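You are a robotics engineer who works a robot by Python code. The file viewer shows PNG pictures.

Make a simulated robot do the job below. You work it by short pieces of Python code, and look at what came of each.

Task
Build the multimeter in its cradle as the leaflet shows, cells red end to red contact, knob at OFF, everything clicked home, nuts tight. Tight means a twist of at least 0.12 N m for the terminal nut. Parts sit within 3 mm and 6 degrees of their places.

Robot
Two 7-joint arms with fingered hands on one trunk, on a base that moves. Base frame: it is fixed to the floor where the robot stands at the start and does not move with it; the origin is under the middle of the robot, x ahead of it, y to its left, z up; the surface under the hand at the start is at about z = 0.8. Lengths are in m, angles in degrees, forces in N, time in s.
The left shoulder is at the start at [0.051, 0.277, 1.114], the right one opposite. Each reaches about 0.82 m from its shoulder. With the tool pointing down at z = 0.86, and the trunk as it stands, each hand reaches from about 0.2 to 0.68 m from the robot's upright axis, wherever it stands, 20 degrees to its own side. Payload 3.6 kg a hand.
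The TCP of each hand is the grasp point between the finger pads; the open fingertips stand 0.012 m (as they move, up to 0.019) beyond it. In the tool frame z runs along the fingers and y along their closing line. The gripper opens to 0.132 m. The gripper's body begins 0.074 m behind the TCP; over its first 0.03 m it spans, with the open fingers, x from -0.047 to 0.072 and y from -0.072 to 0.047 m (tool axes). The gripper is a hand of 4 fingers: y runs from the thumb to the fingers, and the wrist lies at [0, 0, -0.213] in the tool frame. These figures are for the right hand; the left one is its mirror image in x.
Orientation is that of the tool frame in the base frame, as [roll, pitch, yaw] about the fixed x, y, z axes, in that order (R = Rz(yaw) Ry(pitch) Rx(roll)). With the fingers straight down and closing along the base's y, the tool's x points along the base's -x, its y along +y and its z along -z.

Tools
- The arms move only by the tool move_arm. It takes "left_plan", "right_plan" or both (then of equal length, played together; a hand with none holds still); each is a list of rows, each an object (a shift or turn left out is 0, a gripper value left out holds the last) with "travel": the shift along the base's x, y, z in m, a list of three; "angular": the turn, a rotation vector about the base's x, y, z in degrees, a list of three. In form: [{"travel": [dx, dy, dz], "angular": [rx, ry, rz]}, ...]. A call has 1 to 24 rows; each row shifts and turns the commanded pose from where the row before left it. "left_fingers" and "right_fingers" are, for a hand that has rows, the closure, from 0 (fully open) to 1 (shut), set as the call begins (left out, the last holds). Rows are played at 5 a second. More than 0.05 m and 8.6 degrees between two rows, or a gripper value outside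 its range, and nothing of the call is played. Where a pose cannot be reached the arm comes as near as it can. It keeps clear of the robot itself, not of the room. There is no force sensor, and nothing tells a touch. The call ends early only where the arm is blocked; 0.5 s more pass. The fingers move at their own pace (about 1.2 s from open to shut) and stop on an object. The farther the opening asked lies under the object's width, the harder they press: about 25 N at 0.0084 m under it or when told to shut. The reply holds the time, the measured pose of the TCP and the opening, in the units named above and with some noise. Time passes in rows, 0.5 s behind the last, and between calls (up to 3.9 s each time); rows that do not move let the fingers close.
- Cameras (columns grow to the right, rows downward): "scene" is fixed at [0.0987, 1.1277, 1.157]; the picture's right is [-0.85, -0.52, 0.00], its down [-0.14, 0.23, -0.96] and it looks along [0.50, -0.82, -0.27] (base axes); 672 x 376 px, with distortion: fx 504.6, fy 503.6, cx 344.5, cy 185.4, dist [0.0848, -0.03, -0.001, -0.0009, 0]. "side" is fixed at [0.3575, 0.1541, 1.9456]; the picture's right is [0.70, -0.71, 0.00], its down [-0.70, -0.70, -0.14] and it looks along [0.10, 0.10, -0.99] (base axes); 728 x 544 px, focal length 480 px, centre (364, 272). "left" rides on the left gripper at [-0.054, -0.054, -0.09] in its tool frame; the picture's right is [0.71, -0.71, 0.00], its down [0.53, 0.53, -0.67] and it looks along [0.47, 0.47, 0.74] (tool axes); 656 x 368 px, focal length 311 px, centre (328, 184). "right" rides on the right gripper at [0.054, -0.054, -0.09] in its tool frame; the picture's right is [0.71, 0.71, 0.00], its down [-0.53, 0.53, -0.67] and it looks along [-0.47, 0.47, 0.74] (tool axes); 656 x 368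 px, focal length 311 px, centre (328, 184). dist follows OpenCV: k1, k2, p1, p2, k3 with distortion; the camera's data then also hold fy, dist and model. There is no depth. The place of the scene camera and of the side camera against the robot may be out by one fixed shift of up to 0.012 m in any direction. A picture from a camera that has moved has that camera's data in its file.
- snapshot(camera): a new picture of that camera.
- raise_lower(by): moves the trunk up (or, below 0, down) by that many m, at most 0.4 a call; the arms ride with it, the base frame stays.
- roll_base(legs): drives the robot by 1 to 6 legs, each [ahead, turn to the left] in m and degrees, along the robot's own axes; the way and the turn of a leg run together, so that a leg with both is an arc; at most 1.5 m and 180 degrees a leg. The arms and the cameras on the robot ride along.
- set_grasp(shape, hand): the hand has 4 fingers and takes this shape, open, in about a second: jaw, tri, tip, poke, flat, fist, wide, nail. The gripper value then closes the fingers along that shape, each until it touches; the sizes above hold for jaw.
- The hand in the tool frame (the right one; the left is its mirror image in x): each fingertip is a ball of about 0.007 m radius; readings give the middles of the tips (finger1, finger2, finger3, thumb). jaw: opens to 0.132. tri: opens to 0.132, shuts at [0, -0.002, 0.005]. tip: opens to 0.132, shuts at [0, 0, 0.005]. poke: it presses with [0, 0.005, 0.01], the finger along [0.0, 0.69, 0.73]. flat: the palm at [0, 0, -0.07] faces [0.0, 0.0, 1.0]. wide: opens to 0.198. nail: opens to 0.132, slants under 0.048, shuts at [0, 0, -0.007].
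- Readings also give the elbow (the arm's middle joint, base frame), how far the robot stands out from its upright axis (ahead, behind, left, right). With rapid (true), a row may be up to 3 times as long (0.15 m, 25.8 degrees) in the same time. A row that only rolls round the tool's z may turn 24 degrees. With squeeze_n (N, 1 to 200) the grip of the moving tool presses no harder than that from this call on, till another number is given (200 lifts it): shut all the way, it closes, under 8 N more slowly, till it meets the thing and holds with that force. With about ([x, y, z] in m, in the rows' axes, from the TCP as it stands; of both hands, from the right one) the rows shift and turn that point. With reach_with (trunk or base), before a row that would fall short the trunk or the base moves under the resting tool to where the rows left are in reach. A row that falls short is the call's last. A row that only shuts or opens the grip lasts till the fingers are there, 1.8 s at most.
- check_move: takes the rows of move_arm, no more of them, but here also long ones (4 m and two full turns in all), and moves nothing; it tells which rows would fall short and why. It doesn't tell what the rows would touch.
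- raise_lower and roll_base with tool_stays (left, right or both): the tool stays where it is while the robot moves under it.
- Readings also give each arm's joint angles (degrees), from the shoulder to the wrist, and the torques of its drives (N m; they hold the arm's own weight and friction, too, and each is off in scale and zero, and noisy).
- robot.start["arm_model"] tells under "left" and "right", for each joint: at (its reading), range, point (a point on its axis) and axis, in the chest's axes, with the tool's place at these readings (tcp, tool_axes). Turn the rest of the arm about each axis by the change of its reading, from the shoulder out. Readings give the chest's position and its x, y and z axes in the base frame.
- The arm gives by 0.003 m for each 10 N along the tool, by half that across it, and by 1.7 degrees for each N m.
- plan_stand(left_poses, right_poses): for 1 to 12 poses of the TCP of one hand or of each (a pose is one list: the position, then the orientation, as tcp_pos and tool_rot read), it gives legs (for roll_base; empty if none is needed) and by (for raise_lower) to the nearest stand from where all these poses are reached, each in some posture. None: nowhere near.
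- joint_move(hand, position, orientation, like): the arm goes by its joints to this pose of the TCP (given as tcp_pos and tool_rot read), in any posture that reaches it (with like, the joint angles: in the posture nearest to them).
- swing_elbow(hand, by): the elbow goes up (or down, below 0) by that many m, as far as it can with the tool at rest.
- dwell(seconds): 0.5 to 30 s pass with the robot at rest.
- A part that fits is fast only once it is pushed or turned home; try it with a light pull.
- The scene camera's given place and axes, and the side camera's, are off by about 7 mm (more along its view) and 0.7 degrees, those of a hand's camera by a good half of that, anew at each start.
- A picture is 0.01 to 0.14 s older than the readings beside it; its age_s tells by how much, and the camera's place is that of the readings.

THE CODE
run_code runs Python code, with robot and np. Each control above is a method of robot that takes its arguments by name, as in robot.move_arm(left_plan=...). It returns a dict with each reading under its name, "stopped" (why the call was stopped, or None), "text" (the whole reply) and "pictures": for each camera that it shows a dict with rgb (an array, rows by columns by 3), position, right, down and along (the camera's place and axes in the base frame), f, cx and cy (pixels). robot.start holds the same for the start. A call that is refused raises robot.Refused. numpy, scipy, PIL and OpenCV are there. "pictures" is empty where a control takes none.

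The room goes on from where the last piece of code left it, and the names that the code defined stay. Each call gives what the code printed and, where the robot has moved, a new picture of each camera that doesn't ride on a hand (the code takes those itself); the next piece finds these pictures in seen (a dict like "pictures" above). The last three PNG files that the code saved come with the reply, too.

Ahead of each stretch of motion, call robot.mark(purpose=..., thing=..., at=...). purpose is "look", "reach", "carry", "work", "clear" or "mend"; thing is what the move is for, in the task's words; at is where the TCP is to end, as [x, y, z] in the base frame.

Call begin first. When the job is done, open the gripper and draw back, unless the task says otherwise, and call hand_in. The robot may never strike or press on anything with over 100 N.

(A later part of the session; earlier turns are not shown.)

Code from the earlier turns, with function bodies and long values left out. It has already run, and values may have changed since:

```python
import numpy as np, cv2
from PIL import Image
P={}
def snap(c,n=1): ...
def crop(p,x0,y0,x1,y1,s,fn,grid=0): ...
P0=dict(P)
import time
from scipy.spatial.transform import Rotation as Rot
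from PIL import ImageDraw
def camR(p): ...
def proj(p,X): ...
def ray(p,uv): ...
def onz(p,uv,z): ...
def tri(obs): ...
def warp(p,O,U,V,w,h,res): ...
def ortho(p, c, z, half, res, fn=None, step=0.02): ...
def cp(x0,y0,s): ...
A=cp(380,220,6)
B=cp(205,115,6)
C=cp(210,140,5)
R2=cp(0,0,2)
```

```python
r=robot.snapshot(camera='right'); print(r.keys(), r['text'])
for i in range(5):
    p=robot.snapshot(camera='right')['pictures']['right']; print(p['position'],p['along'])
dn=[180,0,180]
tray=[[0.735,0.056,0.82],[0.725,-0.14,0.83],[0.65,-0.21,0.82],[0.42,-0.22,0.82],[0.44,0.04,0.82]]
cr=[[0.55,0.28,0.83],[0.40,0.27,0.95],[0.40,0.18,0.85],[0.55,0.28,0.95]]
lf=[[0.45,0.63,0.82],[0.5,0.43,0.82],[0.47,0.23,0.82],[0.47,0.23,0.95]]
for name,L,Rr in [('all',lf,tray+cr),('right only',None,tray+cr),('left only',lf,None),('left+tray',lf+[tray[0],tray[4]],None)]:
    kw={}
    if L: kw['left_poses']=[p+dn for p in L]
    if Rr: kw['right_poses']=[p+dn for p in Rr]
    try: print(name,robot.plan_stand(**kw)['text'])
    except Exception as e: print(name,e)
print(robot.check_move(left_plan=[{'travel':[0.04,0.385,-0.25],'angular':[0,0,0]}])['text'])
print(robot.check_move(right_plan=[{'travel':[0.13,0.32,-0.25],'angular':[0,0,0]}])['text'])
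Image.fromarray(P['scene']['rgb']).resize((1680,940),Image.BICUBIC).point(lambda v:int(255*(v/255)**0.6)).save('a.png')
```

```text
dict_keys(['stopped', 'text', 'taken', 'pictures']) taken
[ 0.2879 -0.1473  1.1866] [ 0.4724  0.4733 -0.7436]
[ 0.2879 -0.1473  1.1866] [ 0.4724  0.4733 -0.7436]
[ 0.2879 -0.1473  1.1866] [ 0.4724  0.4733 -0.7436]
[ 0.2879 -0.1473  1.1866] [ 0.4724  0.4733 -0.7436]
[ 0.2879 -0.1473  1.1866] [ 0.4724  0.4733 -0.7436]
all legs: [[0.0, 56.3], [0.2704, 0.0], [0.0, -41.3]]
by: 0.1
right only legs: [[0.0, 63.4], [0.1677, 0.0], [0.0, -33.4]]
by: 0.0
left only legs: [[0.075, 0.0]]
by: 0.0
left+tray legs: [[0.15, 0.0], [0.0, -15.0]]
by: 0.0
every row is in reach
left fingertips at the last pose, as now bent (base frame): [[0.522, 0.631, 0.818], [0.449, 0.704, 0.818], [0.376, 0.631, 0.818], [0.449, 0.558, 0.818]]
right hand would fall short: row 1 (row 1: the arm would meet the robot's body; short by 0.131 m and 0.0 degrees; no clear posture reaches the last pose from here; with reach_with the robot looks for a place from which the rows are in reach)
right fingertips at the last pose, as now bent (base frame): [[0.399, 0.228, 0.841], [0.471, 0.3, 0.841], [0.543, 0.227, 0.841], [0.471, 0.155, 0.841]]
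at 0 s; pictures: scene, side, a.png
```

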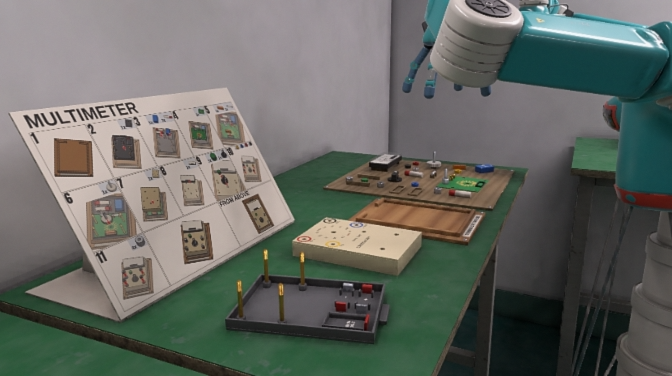

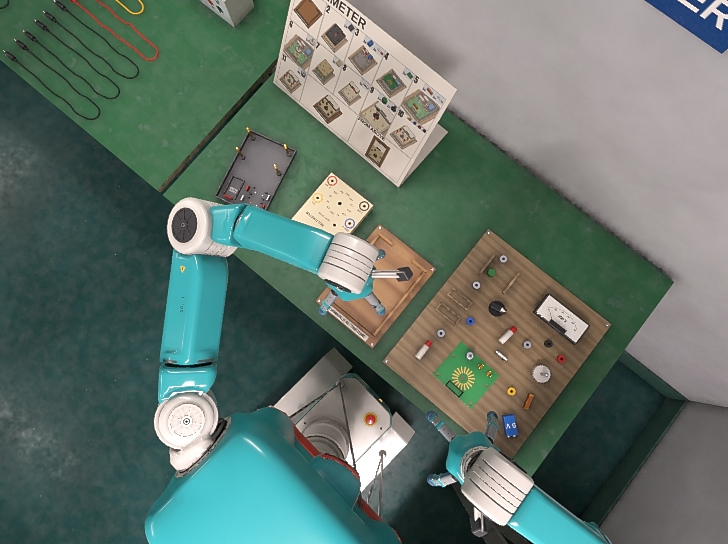

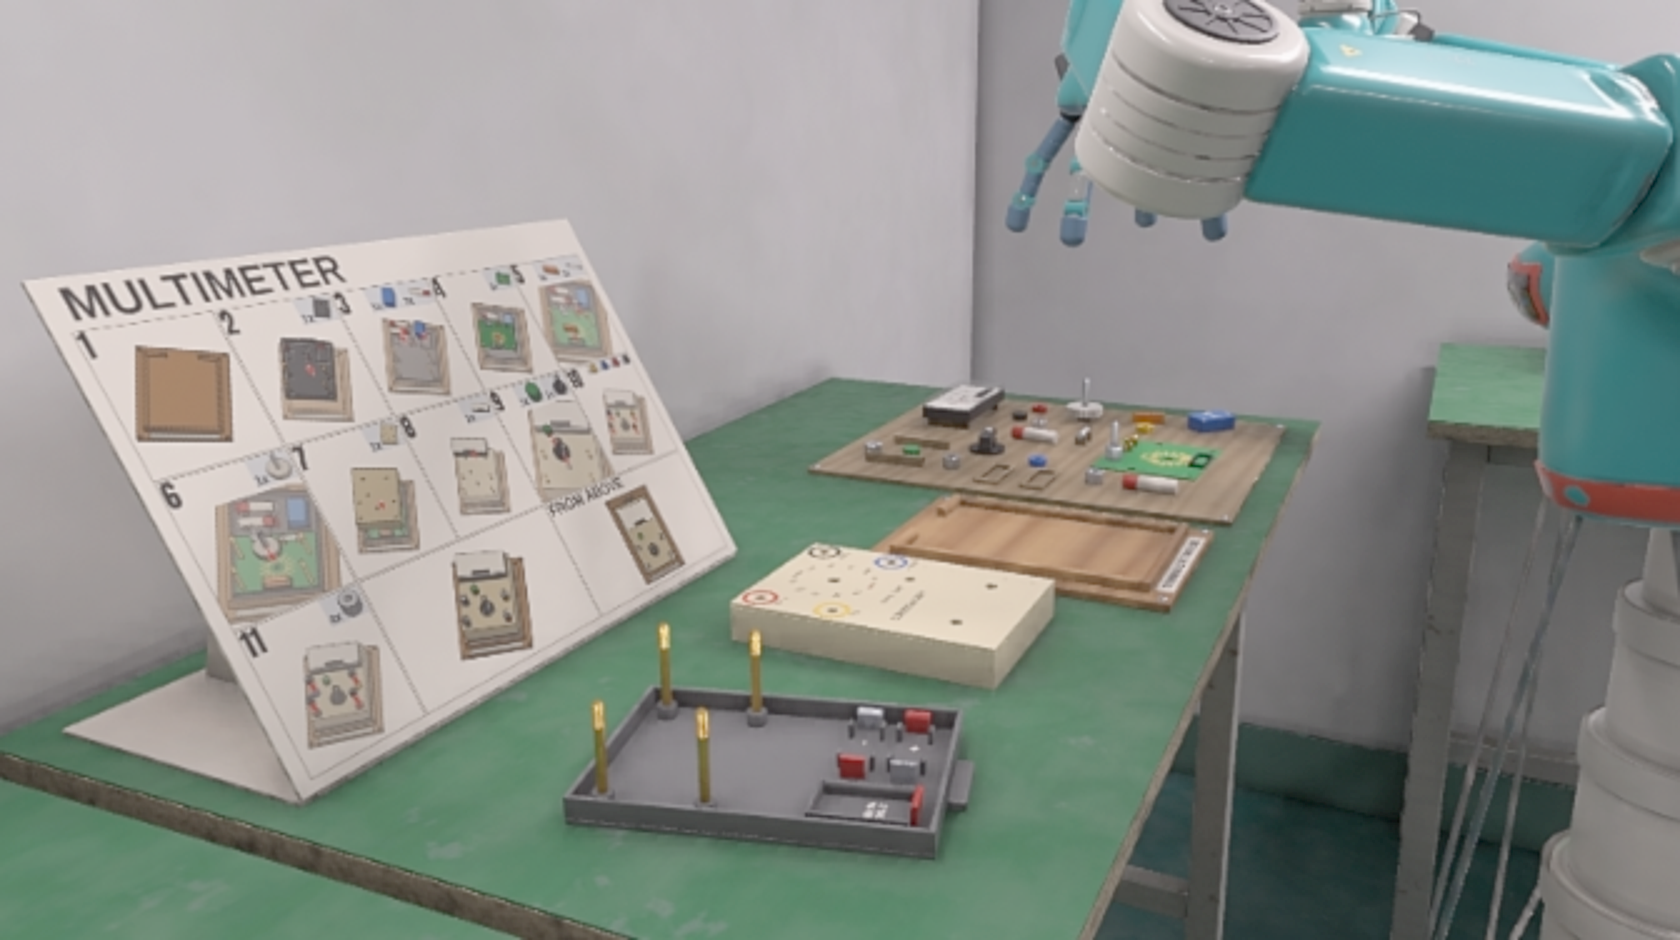

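```python
def Rz(a): return Rot.from_euler('z',a,degrees=True).as_matrix()
def Rd(yaw): return Rot.from_euler('xyz',[180,0,yaw],degrees=True).as_matrix()
S2=cp(0,0,2.5)
# leaflet corners
for n,o in dict(
 leaf_br=[(P['side'],B(1162,432)),(P['scene'],C(424,402))],
 leaf_bl=[(P['side'],(274,82)),(P['scene'],S2(301,801))],
 leaf_tr=[(P['side'],(458,90)),(P['scene'],S2(567,220))],
 table_nr=[(P['side'],(531,479)),(P['scene'],S2(1319,423))],
 ).items(): print(n,*tri(o))
for uv in [(1540,470),(1545,250),(1560,515),(1520,640),(1612,600),(1577,740),(1545,850)]:
    d=ray(P['scene'],S2(*uv)); o=P['scene']['position']; t=-(o[:2]@d[:2])/(d[:2]@d[:2]); X=o+t*d; print(uv,X,np.hypot(*X[:2]))
print('base front',onz(P['side'],[(334,348),(413,429)],0.2), onz(P['side'],[(334,348),(413,429)],0.1))
def to_here(p,yaw,st):
    q=Rz(-st[2])@(np.array(p)-[st[0],st[1],st[3]]); return list(q)+[180,0,(yaw-st[2]+180)%360-180]
RP=tray+cr; LP=lf
for st in [(0.12,0.15,15,0.05),(0.12,0.15,20,0.05),(0.13,0.2,15,0.05),(0.13,0.2,10,0.05),(0.12,0.2,20,0.05),(0.14,0.2,15,0.1),(0.14,0.18,12,0.05),(0.10,0.18,20,0.0),(0.13,0.18,15,0.0)]:
    a=robot.plan_stand(right_poses=[to_here(p,180,st) for p in RP])['text'].replace('\n',' ')
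    b=robot.plan_stand(left_poses=[to_here(p,180,st) for p in LP])['text'].replace('\n',' ')
    sh=np.array([st[0],st[1],st[3]])+Rz(st[2])@[0.051,-0.277,1.114]
    print(st,'edge',round(0.33-0.996*st[0]-0.087*st[1],3),a,'|',b, np.round([np.linalg.norm(np.array(p)+[0,0,.213]-sh) for p in RP],2))
```

```text
leaf_br [0.6862 0.3606 0.811 ] [array([ 0.3, -1.2]), array([1.4, 0.5])]
leaf_bl [0.6589 0.7747 0.8072] [array([0. , 0.6]), array([-1.1, -0.4])]
leaf_tr [0.8377 0.3697 1.0657] [array([ 0.3, -2.5]), array([2.1, 1.1])]
table_nr [ 0.3978 -0.3301  0.8095] [array([-1.5,  2.7]), array([-2.6, -0.1])]
(1540, 470) [0.1549 0.0078 0.8734] 0.15507330589045515
(1545, 250) [0.1744 0.0118 1.0462] 0.17480373057994897
(1560, 515) [0.1368 0.0046 0.838 ] 0.1369055764431093
(1520, 640) [0.1509 0.007  0.7276] 0.15109036709090343
(1612, 600) [ 0.0935 -0.0004  0.773 ] 0.0934799139848668
(1577, 740) [0.1014 0.0002 0.6479] 0.10136033496463148
(1545, 850) [0.1117 0.0013 0.5423] 0.11167303810576669
base front [[ 0.2651  0.2143  0.2   ]
 [ 0.2626 -0.1819  0.2   ]] [[ 0.2599  0.2177  0.1   ]
 [ 0.2572 -0.2011  0.1   ]]
(0.12, 0.15, 15, 0.05) edge 0.197 legs: [[0.0, -90.0], [-0.075, 0.0], [0.0, 90.0]] by: -0.2 | legs: [[0.075, 0.0]] by: 0.0 [0.54 0.5  0.44 0.25 0.28 0.51 0.41 0.34 0.49]
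(0.12, 0.15, 20, 0.05) edge 0.197 legs: [] by: 0.0 | legs: [[0.075, 0.0]] by: 0.0 [0.51 0.48 0.43 0.24 0.26 0.49 0.39 0.32 0.47]
(0.13, 0.2, 15, 0.05) edge 0.183 legs: [] by: 0.0 | legs: [[0.0, -15.0]] by: 0.0 [0.51 0.5  0.45 0.27 0.25 0.46 0.36 0.3  0.45]
(0.13, 0.2, 10, 0.05) edge 0.183 legs: [] by: -0.2 | legs: [] by: 0.1 [0.54 0.52 0.47 0.28 0.27 0.49 0.38 0.31 0.47]
(0.12, 0.2, 20, 0.05) edge 0.193 legs: [] by: 0.0 | legs: [[0.0, -45.0], [0.1061, 0.0], [0.0, 45.0]] by: 0.0 [0.5  0.49 0.44 0.27 0.24 0.45 0.34 0.28 0.43]
(0.14, 0.2, 15, 0.1) edge 0.173 legs: [] by: 0.0 | legs: [[0.0, -90.0], [0.075, 0.0], [0.0, 90.0]] by: 0.0 [0.52 0.5  0.46 0.29 0.27 0.47 0.36 0.31 0.44]
(0.14, 0.18, 12, 0.05) edge 0.175 legs: [] by: 0.0 | legs: [] by: 0.1 [0.52 0.5  0.44 0.26 0.26 0.49 0.38 0.32 0.47]
(0.1, 0.18, 20, 0.0) edge 0.215 legs: [] by: -0.1 | legs: [[0.0, -15.0]] by: 0.0 [0.51 0.49 0.44 0.25 0.24 0.47 0.37 0.29 0.46]
(0.13, 0.18, 15, 0.0) edge 0.185 legs: [] by: 0.0 | legs: [[0.075, 0.0]] by: 0.0 [0.51 0.48 0.43 0.24 0.24 0.47 0.38 0.3  0.47]
at 0 s; pictures: scene, side
```

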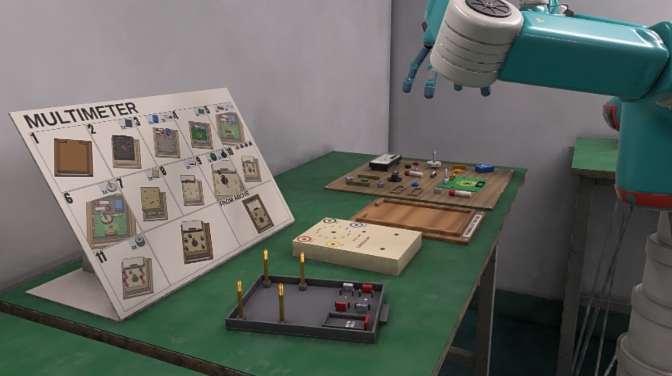

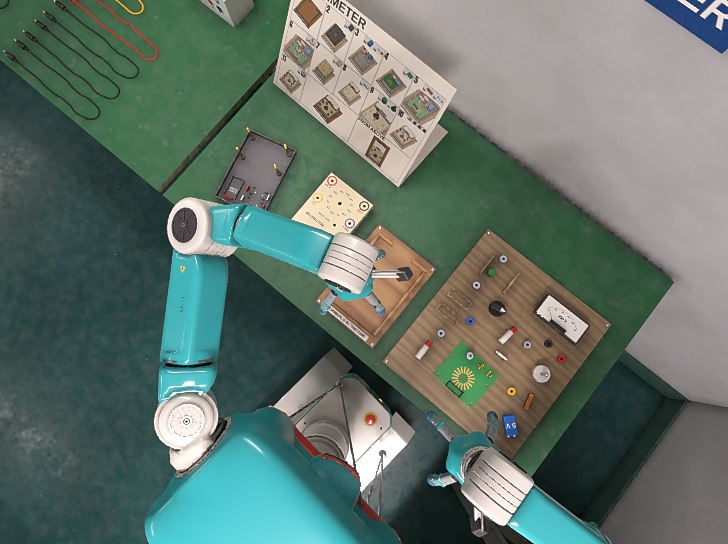

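```python
RP=[[0.735,0.056,0.82],[0.725,-0.14,0.83],[0.42,-0.22,0.82],[0.44,0.04,0.82],[0.44,0.04,0.92],[0.53,0.26,0.82],[0.39,0.27,0.92],[0.39,0.27,0.85],[0.40,0.17,0.90],[0.53,0.26,0.92]]
LP=[[0.45,0.63,0.82],[0.5,0.43,0.82],[0.47,0.23,0.82],[0.47,0.23,0.92]]
def ok(hand,p,yaw,st):
    r=robot.plan_stand(**{hand+'_poses':[to_here(p,yaw,st)]})
    return (r.get('legs')==[] and r.get('by')==0)
t0=time.time()
for st in [(0.08,0.17,15,0.05),(0.08,0.20,15,0.05),(0.08,0.20,10,0.05),(0.08,0.23,12,0.05),(0.08,0.23,15,0.1),(0.08,0.23,10,0.1),(0.08,0.23,10,0.0),(0.08,0.20,12,0.1),(0.08,0.26,8,0.05)]:
    print(st,'edge',round(0.33-0.996*st[0]-0.087*st[1],3),[int(ok('right',p,180,st)) for p in RP],[int(ok('left',p,180,st)) for p in LP],round(time.time()-t0))
```

```text
(0.08, 0.17, 15, 0.05) edge 0.236 [0, 0, 1, 1, 1, 0, 1, 1, 1, 1] [1, 1, 1, 1] 4
(0.08, 0.2, 15, 0.05) edge 0.233 [0, 0, 1, 1, 1, 1, 1, 1, 1, 1] [1, 1, 0, 0] 7
(0.08, 0.2, 10, 0.05) edge 0.233 [0, 0, 1, 1, 1, 0, 1, 1, 1, 1] [1, 1, 1, 1] 10
(0.08, 0.23, 12, 0.05) edge 0.23 [0, 0, 1, 1, 1, 1, 1, 1, 1, 1] [1, 1, 0, 0] 14
(0.08, 0.23, 15, 0.1) edge 0.23 [0, 0, 1, 1, 1, 1, 1, 1, 1, 1] [1, 1, 0, 0] 17
(0.08, 0.23, 10, 0.1) edge 0.23 [0, 0, 1, 1, 1, 0, 1, 1, 1, 1] [1, 1, 0, 1] 21
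(0.08, 0.23, 10, 0.0) edge 0.23 [0, 0, 1, 1, 1, 1, 1, 1, 1, 1] [1, 1, 1, 0] 25
(0.08, 0.2, 12, 0.1) edge 0.233 [0, 0, 1, 1, 1, 0, 1, 1, 1, 1] [1, 1, 0, 1] 28
(0.08, 0.26, 8, 0.05) edge 0.228 [0, 0, 1, 1, 1, 1, 1, 1, 1, 1] [1, 1, 0, 0] 32
at 0 s; pictures: scene, side
```

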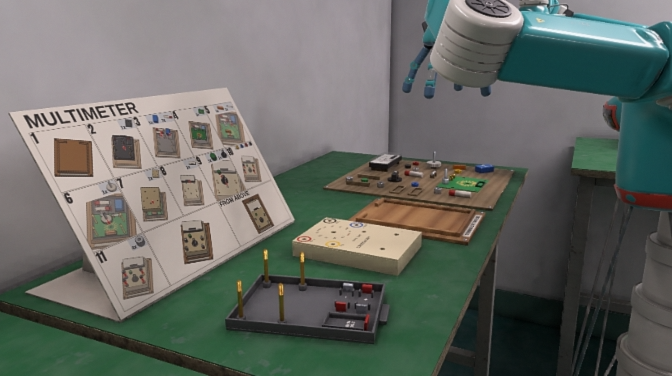

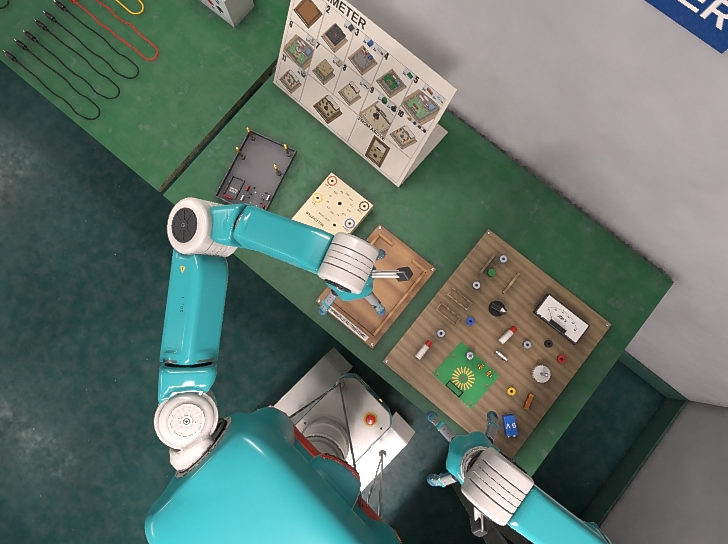

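```python
cur=np.array([0.3419,-0.0933,1.0966])
def chk(p,via=(0.42,-0.25,0.95)):
    via=np.array(via)
    t=robot.check_move(right_plan=[{'travel':list(via-cur)},{'travel':list(np.array(p)-via)}])['text']
    return t
import re
for z in [0.92,0.82,0.76]:
    print('z',z)
    ys=np.round(np.arange(0.15,-0.56,-0.05),2)
    print('     ',' '.join('%5.2f'%y for y in ys))
    for x in [0.70,0.65,0.60,0.55,0.5,0.45,0.4,0.35,0.3,0.25]:
        row=[]
        for y in ys:
            t=chk((x,y,z))
            if t.startswith('every'): row.append('    .')
            else:
                m=re.search(r'short by ([\d.]+) m',t); row.append(('B' if 'body' in t else ' ')+'%4d'%(float(m.group(1))*1000) if m else '    ?')
        print('%5.2f'%x,' '.join(row))
```

```text
z 0.92
       0.15  0.10  0.05 -0.00 -0.05 -0.10 -0.15 -0.20 -0.25 -0.30 -0.35 -0.40 -0.45 -0.50 -0.55
 0.70   193   162   134   110    89    72    60    52    47    48    52    62    75    92   113
 0.65 B 153 B 119    88    63    40    23     9     .     .     .     .     9    22    41    64
 0.60 B 115 B  77    44 B  14     .     .     .     .     .     .     .     .     .     .    12
 0.55 B  80 B  39     .     .     .     .     .     .     .     .     .     .     .     .     .
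 0.50 B  51 B   6     .     .     .     .     .     .     .     .     .     .     .     .     .
 0.45 B  30     .     .     .     .     .     .     .     .     .     .     .     .     .     .
 0.40 B  19     .     .     .     .     .     .     .     .     .     .     .     .     .     .
 0.35 B   9     .     .     .     .     .     .     .     .     .     .     .     .     .     .
 0.30 B  10     .     .     .     .     .     .     .     .     .     .     .     .     .     .
 0.25 B  20     .     .     .     .     .     .    32    34    34    25     .     .     .     .
z 0.82
       0.15  0.10  0.05 -0.00 -0.05 -0.10 -0.15 -0.20 -0.25 -0.30 -0.35 -0.40 -0.45 -0.50 -0.55
 0.70   200   169   142   118    97    79    67    60    55    55    59    69    81    99   119
 0.65 B 159   127    97    69    48    30    16     7     .     .     7    15    29    47    70
 0.60 B 121 B  83 B  50    21     .     .     .     .     .     .     .     .     .     .    18
 0.55 B  87 B  44 B   5     .     .     .     .     .     .     .     .     .     .     .     .
 0.50 B  56 B  10     .     .     .     .     .     .     .     .     .     .     .     .     .
 0.45 B  33     .     .     .     .     .     .     .     .     .     .     .     .     .     .
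 0.40 B  18     .     .     .     .     .     .     .     .     .     .     .     .     .     .
 0.35 B   8     .     .     .     .     .     .     .     .     .     .     .     .     .     .
 0.30 B   9     .     .     .     .     .     .     .     .     .     .     .     .     .     .
 0.25 B  19     .     .     .     .     .     .    17    32    33    11     .     .     .     .
z 0.76
       0.15  0.10  0.05 -0.00 -0.05 -0.10 -0.15 -0.20 -0.25 -0.30 -0.35 -0.40 -0.45 -0.50 -0.55
 0.70   210   180   153   130   109    93    80    72    67    68    72    80    93   110   131
 0.65   170   138   107    82    60    42    29    19    16    14    18    27    41    60    82
 0.60   131    95    62    33     9     .     .     .     .     .     .     .     .     6    31
 0.55 B  97 B  57 B  17     .     .     .     .     .     .     .     .     .     .     .     .
 0.50 B  65 B  23     .     .     .     .     .     .     .     .     .     .     .     .     .
 0.45 B  43     .     .     .     .     .     .     .     .     .     .     .     .     .     .
 0.40 B  25     .     .     .     .     .     .     .     .     .     .     .     .     .     .
 0.35 B  14     .     .     .     .     .     .     .     .     .     .     .     .     .     .
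 0.30 B  15     .     .     .     .     .     .     .     .     .     .     .     .     .     .
 0.25 B  23     .     .     .     .     .     .     .     .     .     .     .     .     .     .
at 0 s; pictures: scene, side
```

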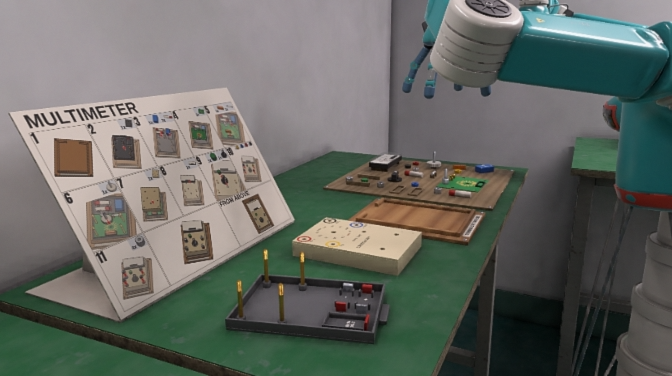

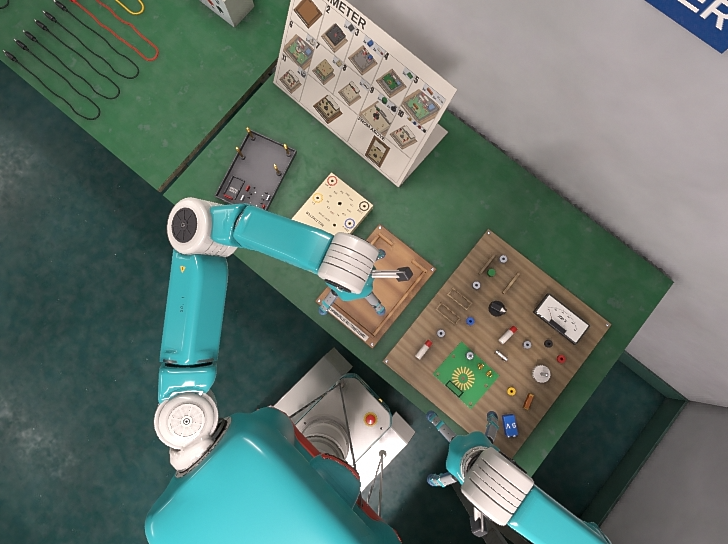

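```python
def gam(a,g=0.55): return (255*(a/255.)**g).astype(np.uint8)
ims=[]
for c,box,s in [('scene',(400,180,672,376),4),('right',(300,0,656,368),3)]:
    im=Image.fromarray(gam(P[c]['rgb'])[box[1]:box[3],box[0]:box[2]]); im=im.resize((im.width*s,im.height*s),Image.BICUBIC)
    d=ImageDraw.Draw(im)
    for z,col in [(0.1,'red'),(0.2,'yellow'),(0.3,'cyan')]:
        for y in np.arange(-0.3,0.9,0.05):
            u=(proj(P[c],[(0.375-0.087*y)/0.996,y,z])-box[:2])*s
            d.ellipse([u[0]-2,u[1]-2,u[0]+2,u[1]+2],fill=col)
    im.save(c+'.png')
```

```text
at 0 s; pictures: scene.png, right.png
```

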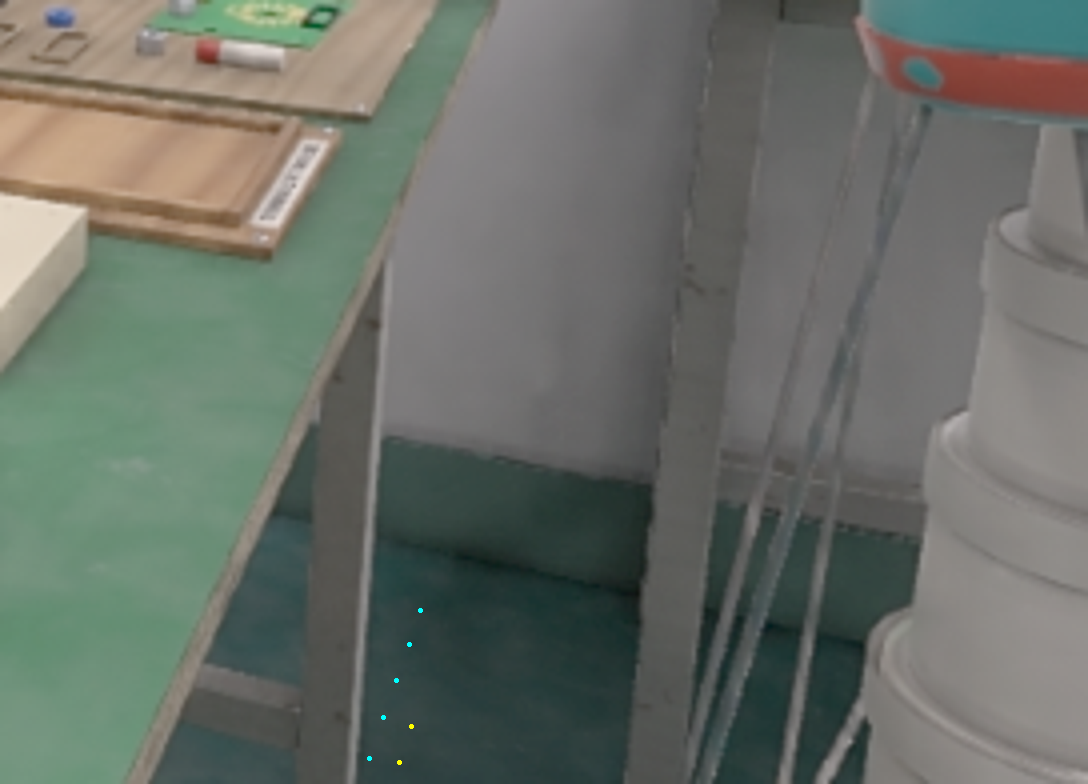

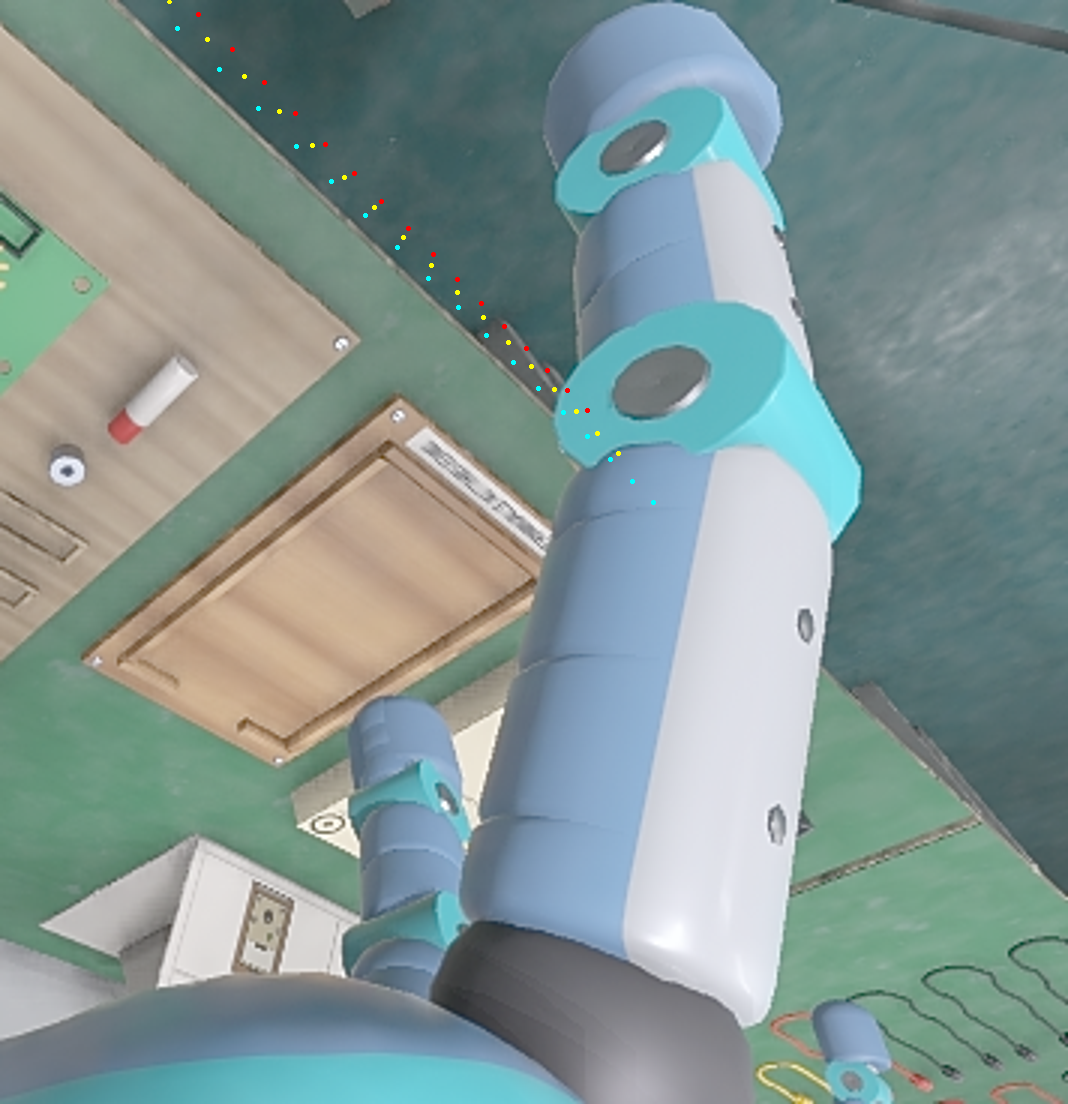

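```python
import pickle
LOG={'s0':P0}
def shots(name,cams=('left','right','side','scene'),n=4):
    LOG[name]={c:snap(c,n) for c in cams}
    return LOG[name]
def brief(r):
    print('t',r.get('t'),'stopped',r['stopped'])
    for h in ('left','right'):
        print(h,r[h+'_tcp_pos'],r[h+'_tool_rot'],'open',r[h+'_opening'],'q',r[h+'_joint angles'])
robot.mark(purpose='reach',thing='case back',at=[0.412,0.524,1.12])
r=robot.raise_lower(by=0.05); brief(r)
shots('s1')
r=robot.roll_base(legs=[[0.0,66.0],[0.197,0.0],[0.0,-51.0]]); print(r['text'])
S=shots('s2')
def big(p,fn,s=2): Image.fromarray(p['rgb']).resize((int(p['rgb'].shape[1]*s),int(p['rgb'].shape[0]*s)),Image.BICUBIC).save(fn)
big(S['left'],'l.png');big(S['right'],'r.png')
```

```text
t 1.2 stopped None
left [0.4108, 0.2467, 1.121] [180.0, -0.1, 179.9] open 0.1319 q [82.6, 61.4, -43.0, 107.3, -75.0, 115.1, -22.2]
right [0.3421, -0.0916, 1.1442] [-180.0, -0.1, -180.0] open 0.1319 q [95.3, 38.6, -45.4, 108.8, 110.1, -114.3, 6.5]
t: 8.2
left_tcp_pos: [0.4037, 0.5291, 1.1215]
left_tool_rot: [179.9, -0.2, -164.1]
left_opening: 0.1319
left_shape: jaw
left_fingertips: [[-0.073, 0.0, 0.0047], [0.0002, 0.0735, 0.0047], [0.0733, 0.0, 0.0051], [0.0, -0.0732, 0.0053]]
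left_joint angles: [82.8, 61.4, -42.9, 107.3, -74.8, 115.2, -22.0]
left_joint torques: [12.32, 4.83, 5.08, -0.12, -0.16, -0.02, -0.03]
left_elbow: [0.2241, 0.7151, 1.2081]
right_tcp_pos: [0.4328, 0.1847, 1.1455]
right_tool_rot: [180.0, -0.1, -164.0]
right_opening: 0.1319
right_shape: jaw
right_fingertips: [[0.0715, -0.0008, 0.0049], [0.0, 0.0716, 0.0055], [-0.0721, -0.0008, 0.0054], [0.0003, -0.0733, 0.005]]
right_joint angles: [95.4, 38.7, -45.3, 108.9, 110.2, -114.3, 6.6]
right_joint torques: [11.77, 3.37, 7.49, -1.5, -0.12, -0.15, -0.13]
right_elbow: [0.5082, -0.068, 1.2326]
trunk travel left (down, up): [-0.422, 0.254]
robot x, y, heading: [0.0787, 0.1781, 16.4]
stands out: [0.49, 0.258, 0.547, 0.419]
chest position: [0.085, 0.1809, 1.1452]
chest axes: [[0.9608, 0.2757, -0.0302], [-0.2759, 0.9612, 0.0], [0.029, 0.0084, 0.9995]]
at 8 s; pictures: scene, side, l.png, r.png
```

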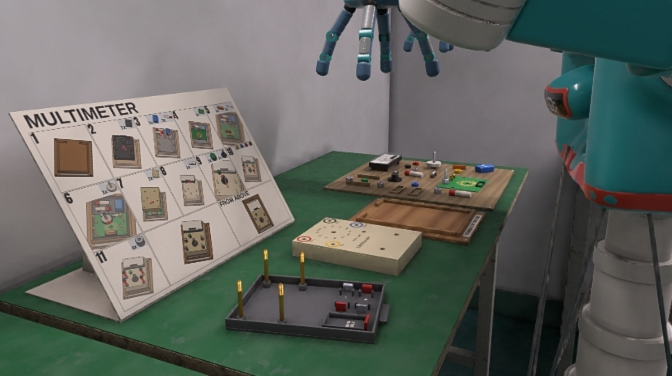

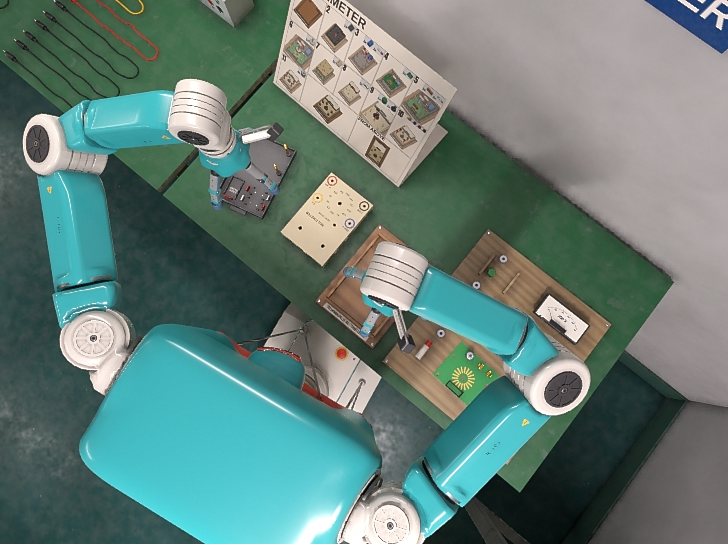

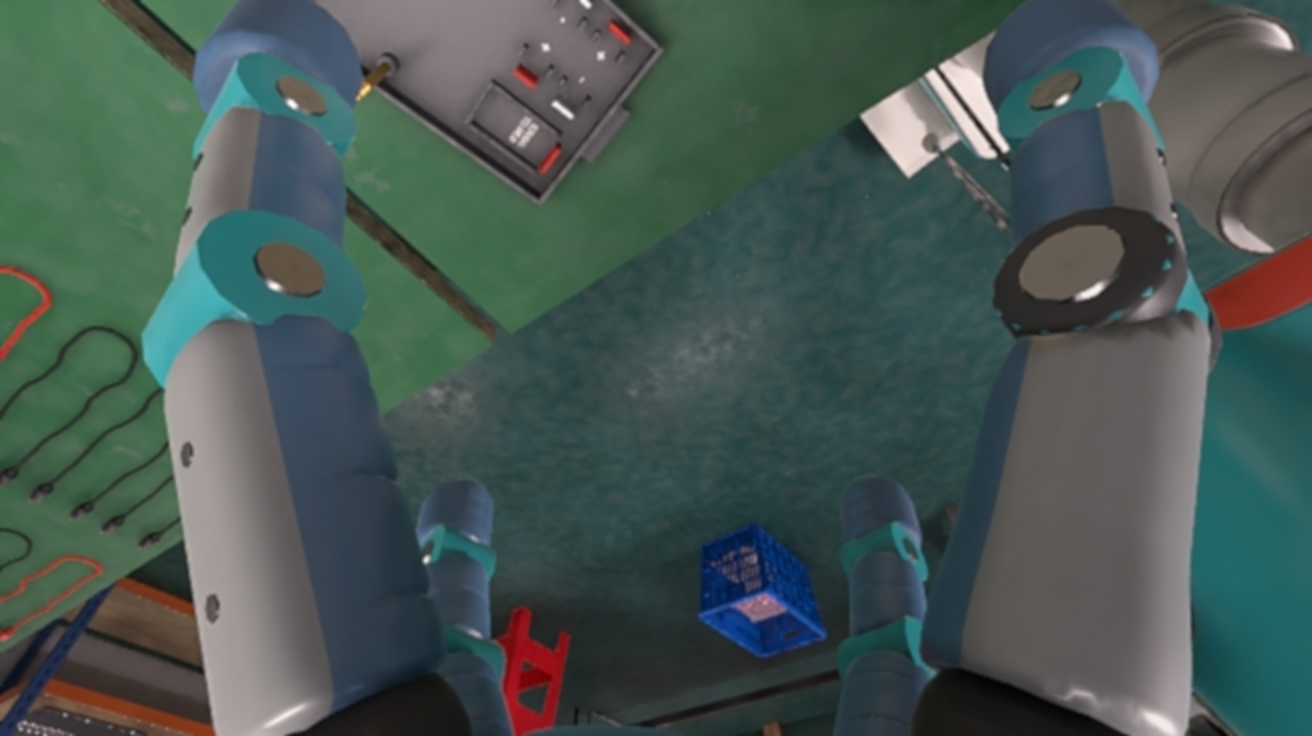

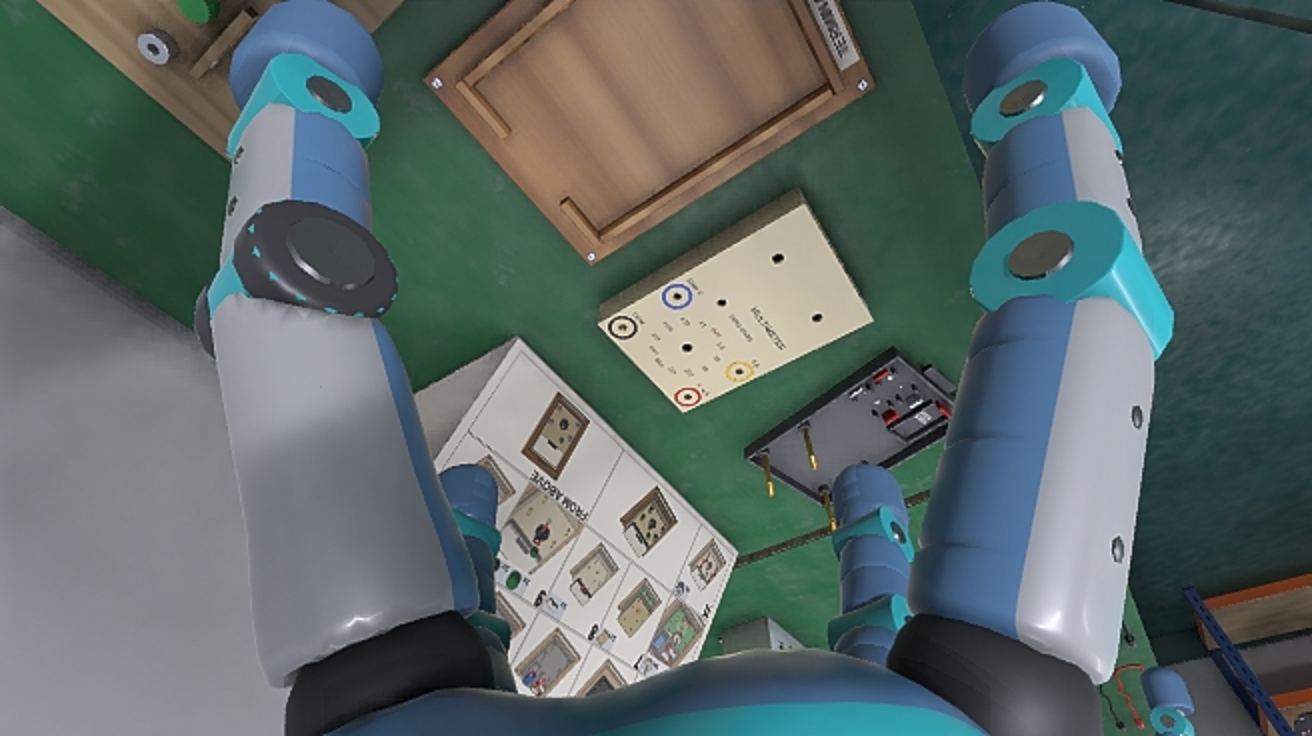

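```python
s42,c42=np.sin(np.radians(42)),np.cos(np.radians(42)); q=np.sqrt(.5)
MR={'right':np.array([[q,q,0],[-q*c42,q*c42,-s42],[-q*s42,q*s42,c42]]).T,'left':np.array([[q,-q,0],[q*c42,q*c42,-s42],[q*s42,q*s42,c42]]).T}
MP={'right':np.array([0.054,-0.054,-0.09]),'left':np.array([-0.054,-0.054,-0.09])}
def toolpose(p,h):
    R=camR(p)@MR[h].T; return p['position']-R@MP[h],R
def eul(R): return Rot.from_matrix(R).as_euler('xyz',degrees=True)
for k in LOG:
    for h in ('left','right'):
        t,R=toolpose(LOG[k][h],h); print(k,h,t,eul(R))
bl=np.array([0.6589,0.7747,0.8072]);br=np.array([0.6862,0.3606,0.811]);tr=np.array([0.8377,0.3697,1.0657])
sc=P['scene']
q4=np.float32([S2(22,282),S2(567,220),C(424,402),S2(301,801)])
H=cv2.getPerspectiveTransform(np.float32([[0,0],[1680,0],[1680,1188],[0,1188]]),q4)
sc=snap('scene',20)
Image.fromarray(cv2.warpPerspective(sc['rgb'],H,(1680,1188),flags=cv2.INTER_LANCZOS4|cv2.WARP_INVERSE_MAP)).save('a.png')
```

```text
s0 left [0.4097 0.2464 1.0713] [179.9229   0.025  179.9822]
s0 right [ 0.3418 -0.0933  1.0966] [-179.9868   -0.035  -179.96  ]
s1 left [0.4095 0.2457 1.1216] [179.9713  -0.1365 179.8951]
s1 right [ 0.3432 -0.0928  1.1457] [-179.9054   -0.2146 -179.9911]
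s2 left [0.4037 0.5292 1.1222] [-179.9751   -0.0816 -164.1304]
s2 right [0.4313 0.1849 1.1464] [-179.9936   -0.1389 -163.9187]
at 8 s; pictures: a.png
```

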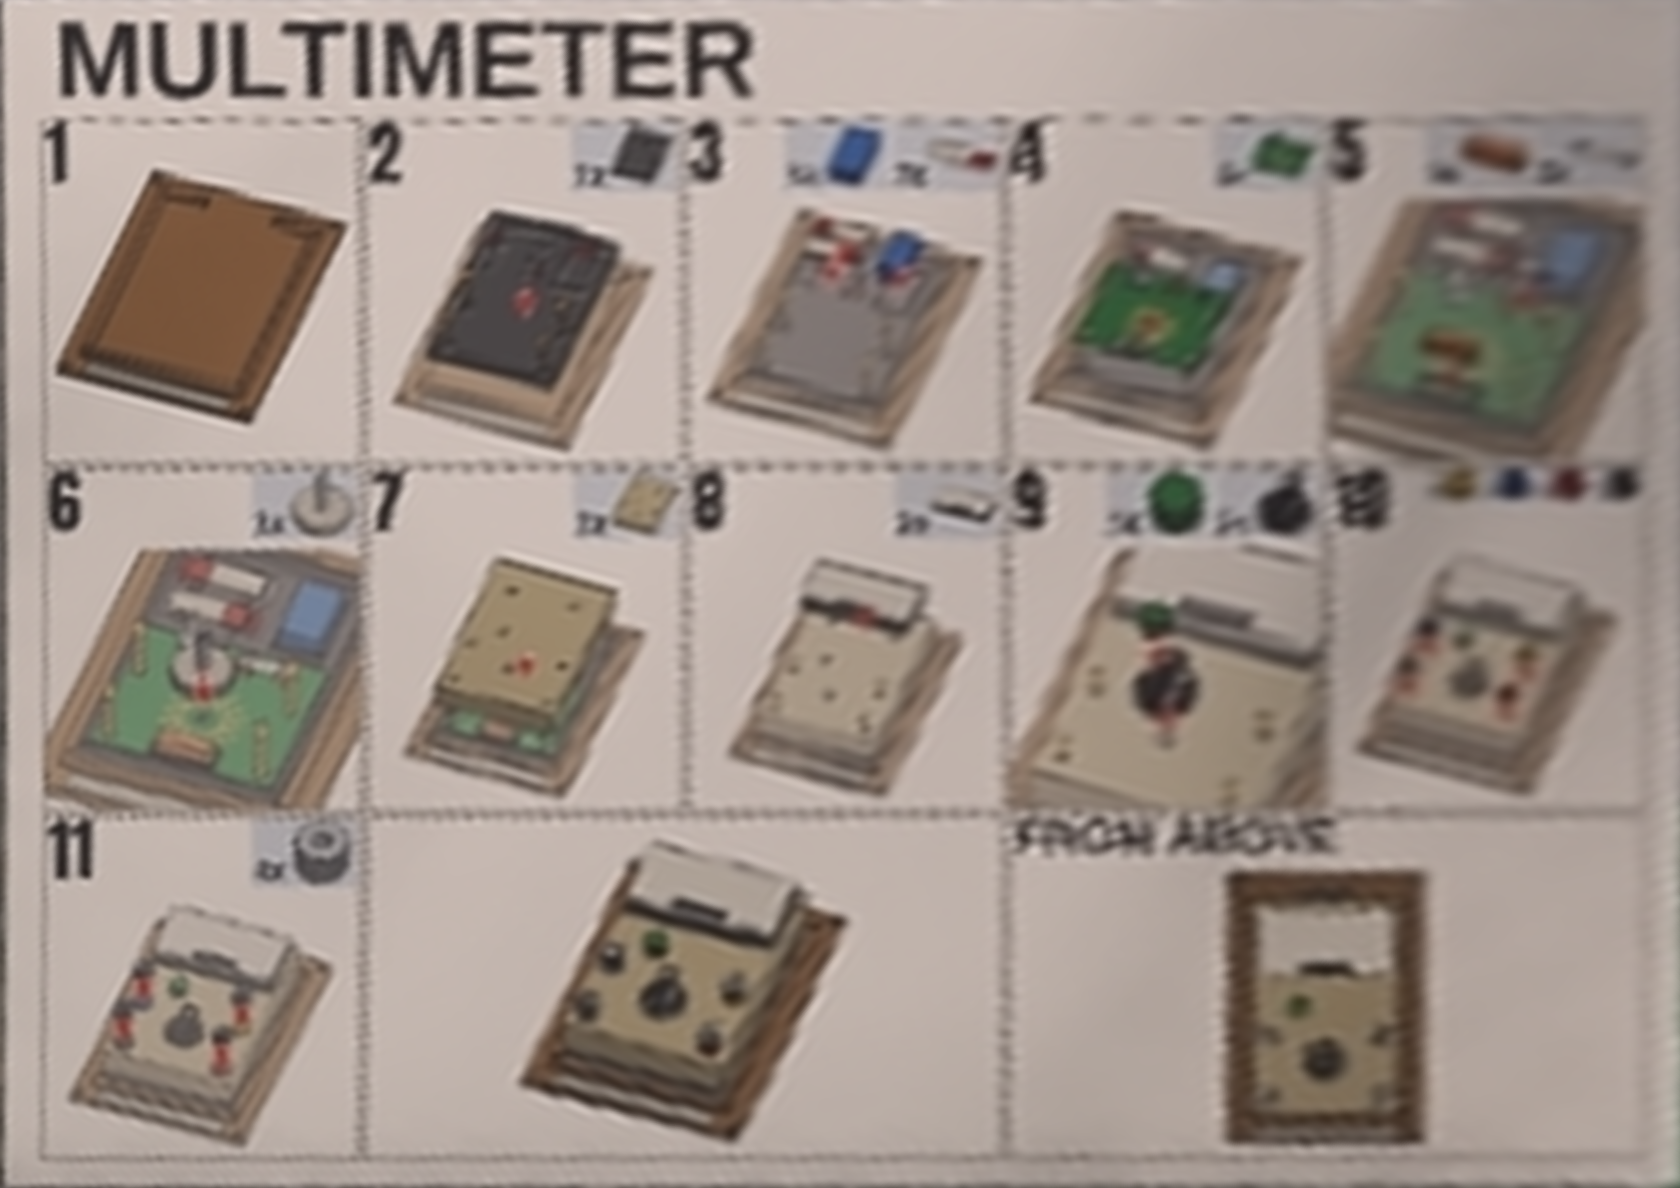

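```python
for h in ('left','right'):
    t,R=toolpose(snap(h),h); print(h,t,eul(R))
CMD={'left':[np.array([0.4037,0.5291,1.1217]),Rot.from_euler('xyz',[179.97,-0.13,-164.1],degrees=True).as_matrix(),195.9],
     'right':[np.array([0.4322,0.1848,1.1458]),Rot.from_euler('xyz',[180,-0.12,-163.97],degrees=True).as_matrix(),196.03]}
def tiltvec(R):
    z=R[:,2]; ax=np.cross([0,0,-1],z); s=np.linalg.norm(ax)
    return ax/s*np.degrees(np.arcsin(s)) if s>1e-9 else np.zeros(3)
def mkR(yaw,tilt=(0,0,0)): return Rot.from_rotvec(np.array(tilt,float),degrees=True).as_matrix()@Rd(yaw)
def path(h,wps,v=0.04,w=8.3,n=None,blend=0.0,ease=True,start=None):
    """wps: list of (pos,yaw[,tilt]); returns list of poses (pos,R,yaw) on a smooth path"""
    p0,R0,y0=start or CMD[h]
    K=[np.r_[p0,y0,tiltvec(R0)[:2]]]
    for x in wps:
        tl=x[2] if len(x)>2 else (0,0)
        K.append(np.r_[x[0],K[-1][3] if x[1] is None else x[1],tl[0],tl[1]])
    K=np.array(K)
    cost=lambda D:np.maximum(np.linalg.norm(D[:,:3],axis=1)/v,np.linalg.norm(D[:,3:],axis=1)/w)
    Q=[K[0]]
    for i in range(1,len(K)-1):
        la,lb=np.linalg.norm(K[i,:3]-K[i-1,:3]),np.linalg.norm(K[i+1,:3]-K[i,:3])
        fa,fb=min(.5,blend/max(la,1e-9)),min(.5,blend/max(lb,1e-9))
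        a,b=K[i]+(K[i-1]-K[i])*fa,K[i]+(K[i+1]-K[i])*fb
        for t in np.linspace(0,1,12): Q.append((1-t)**2*a+2*t*(1-t)*K[i]+t*t*b)
    Q.append(K[-1]); Q=np.array(Q)
    s=np.r_[0,np.cumsum(cost(np.diff(Q,axis=0))+1e-9)]
    def prof(n):
        wt=np.ones(n)
        if ease and n>=3: wt[0]=wt[-1]=0.55
        if ease and n>=6: wt[0]=0.45; wt[-1]=0.3; wt[-2]=0.7
        return wt
    if n is None:
        n=1
        while s[-1]/prof(n).sum()>1.0001: n+=1
    u=np.cumsum(prof(n)); u=u/u[-1]*s[-1]
    out=np.stack([np.interp(u,s,Q[:,j]) for j in range(6)],1)
    return [(o[:3],mkR(o[3],(o[4],o[5],0)),o[3]) for o in out]
def torows(h,poses,start=None):
    p,R,_=start or CMD[h]; rows=[]
    for p2,R2_,y in poses:
        rows.append({'travel':[float(x) for x in p2-p],'angular':[float(x) for x in Rot.from_matrix(R2_@R.T).as_rotvec(degrees=True)]}); p,R=p2,R2_
    return rows
LAST={}
def play(poses,fingers=None,quiet=False,**kw):
    n=max(len(v) for v in poses.values())
    poses={h:list(v)+[v[-1]]*(n-len(v)) for h,v in poses.items()}
    k=int(np.ceil(n/24)); m=int(np.ceil(n/k))
    for i in range(0,n,m):
        a=dict(kw)
        for h,v in poses.items():
            a[h+'_plan']=torows(h,v[i:i+m])
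            if fingers and h in fingers and i==0: a[h+'_fingers']=float(fingers[h])
        r=robot.move_arm(**a); LAST['r']=r
        for h,v in poses.items(): CMD[h]=list(v[i:i+m][-1])
        if r['stopped'] or 'short' in r['text']:
            print('!!',r['text']); raise RuntimeError('stopped')
    if not quiet:
        for h in poses: rep(h,r)
    return r
def rep(h,r):
    print('t',r['t'],h,'cmd',CMD[h][0],round(CMD[h][2],1),'read-cmd mm',np.round((np.array(r[h+'_tcp_pos'])-CMD[h][0])*1e3,1),'rot',r[h+'_tool_rot'],'open',r[h+'_opening'],'q',r[h+'_joint angles'])
def go(h,wps,f=None,squeeze=None,quiet=False,**kw):
    ex={} if squeeze is None else {'squeeze_n':squeeze}
    return play({h:path(h,wps,**kw)},None if f is None else {h:f},quiet,**ex)
def check(h,wps):
    ps=[];last=CMD[h]
    for x in wps:
        n=max(1,int(np.ceil(abs(x[1]-last[2])/90)))
        q_=path(h,[x],n=n,ease=False,start=last); ps+=q_; last=list(q_[-1])
    return robot.check_move(**{h+'_plan':torows(h,ps)})['text'].split('\n')[0]
print(check('left',[((0.46,0.63,0.82),200.3),((0.46,0.63,0.92),200.3),((0.50,0.42,0.92),290),((0.47,0.23,0.92),365),((0.47,0.23,0.82),365)]))
print(check('left',[((0.46,0.63,0.82),200.3),((0.46,0.63,0.92),200.3),((0.50,0.42,0.92),290),((0.47,0.23,0.92),365),((0.47,0.23,0.82),365),((0.47,0.23,0.82),372)]))
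print(check('left',[((0.46,0.63,0.95),380.3),((0.46,0.63,0.82),380.3),((0.46,0.63,0.92),380.3),((0.50,0.42,0.92),290),((0.47,0.23,0.92),185),((0.47,0.23,0.82),185)]))
print(check('left',[((0.5,0.43,0.95),185),((0.5,0.43,0.82),185),((0.5,0.43,0.93),185),((0.47,0.23,0.93),365),((0.47,0.23,0.84),365)]))
print(check('left',[((0.5,0.43,0.95),365),((0.5,0.43,0.82),365),((0.5,0.43,0.93),365),((0.47,0.23,0.93),185),((0.47,0.23,0.84),185)]))
```

```text
left [0.4037 0.5292 1.1222] [-179.9751   -0.0816 -164.1304]
right [0.4313 0.1849 1.1464] [-179.9936   -0.1389 -163.9187]
left hand would fall short: row 4 (row 4: the arm would meet the other arm; short by 0.012 m and 5.0 degrees; another posture of the arm reaches the last pose; with reach_with the robot looks for a place from which the rows are in reach)
left hand would fall short: row 4 (row 4: the arm would meet the other arm; short by 0.012 m and 5.0 degrees; another posture of the arm reaches the last pose; with reach_with the robot looks for a place from which the rows are in reach)
left hand would fall short: row 9 (row 9: the arm would meet the other arm; short by 0.011 m and 6.0 degrees; another posture of the arm reaches the last pose; with reach_with the robot looks for a place from which the rows are in reach)
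left hand would fall short: row 5, 6 (row 5: the arm would meet the other arm; short by 0.012 m and 11.0 degrees; another posture of the arm reaches the last pose; with reach_with the robot looks for a place from which the rows are in reach)
left hand would fall short: row 6, 7 (row 6: the arm would meet the other arm; short by 0.011 m and 10.0 degrees; another posture of the arm reaches the last pose; with reach_with the robot looks for a place from which the rows are in reach)
at 8 s; pictures: scene, side
```

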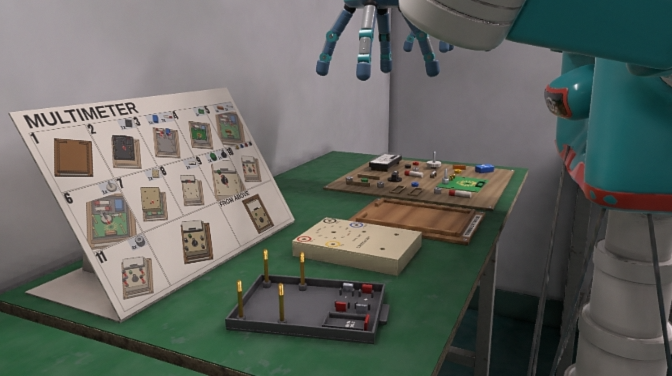

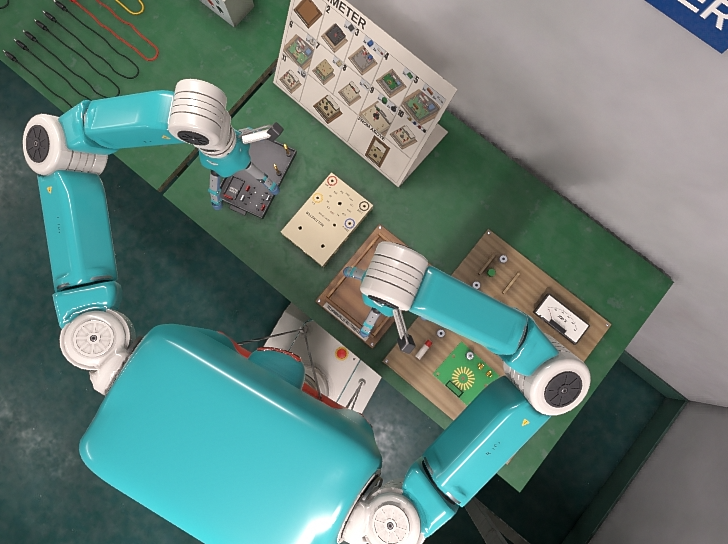

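```python
robot.mark(purpose='reach',thing='case back',at=[0.461,0.63,0.82])
r=robot.set_grasp(shape='tip',hand='left'); print(r['left_fingertips'],r['left_opening'])
pl=path('left',[((0.465,0.595,1.0),198.5)],n=6); pr=path('right',[((0.44,0.09,1.04),202)],n=6)
r=play({'left':pl,'right':pr})
S=shots('s3')
for h in ('left','right'):
    t,R=toolpose(S[h],h); print(h,(t-CMD[h][0])*1e3,eul(R))
big(S['left'],'l.png');big(S['right'],'r.png')
```

```text
[[-0.0957, -0.0002, -0.0089], [0.0002, 0.0735, 0.0047], [0.0957, -0.0005, -0.0093], [0.0, -0.0732, 0.0053]] 0.1319
t 11.5 left cmd [0.465 0.595 1.   ] 198.5 read-cmd mm [ 1.3 -1.2  1.7] rot [179.7, 0.3, -161.4] open 0.1319 q [77.5, 64.0, -60.8, 97.1, -86.3, 96.8, -37.7]
t 11.5 right cmd [0.44 0.09 1.04] 202.0 read-cmd mm [ 0.7 -0.3  1.8] rot [179.9, -0.1, -157.9] open 0.1319 q [86.9, 62.5, -58.9, 130.7, 106.9, -95.8, -7.5]
left [ 0.1704 -2.3338  3.1248] [ 179.7526    0.2227 -161.5103]
right [-1.9371 -0.1537  2.8476] [ 179.9321   -0.1237 -157.9543]
at 12 s; pictures: scene, side, l.png, r.png
```

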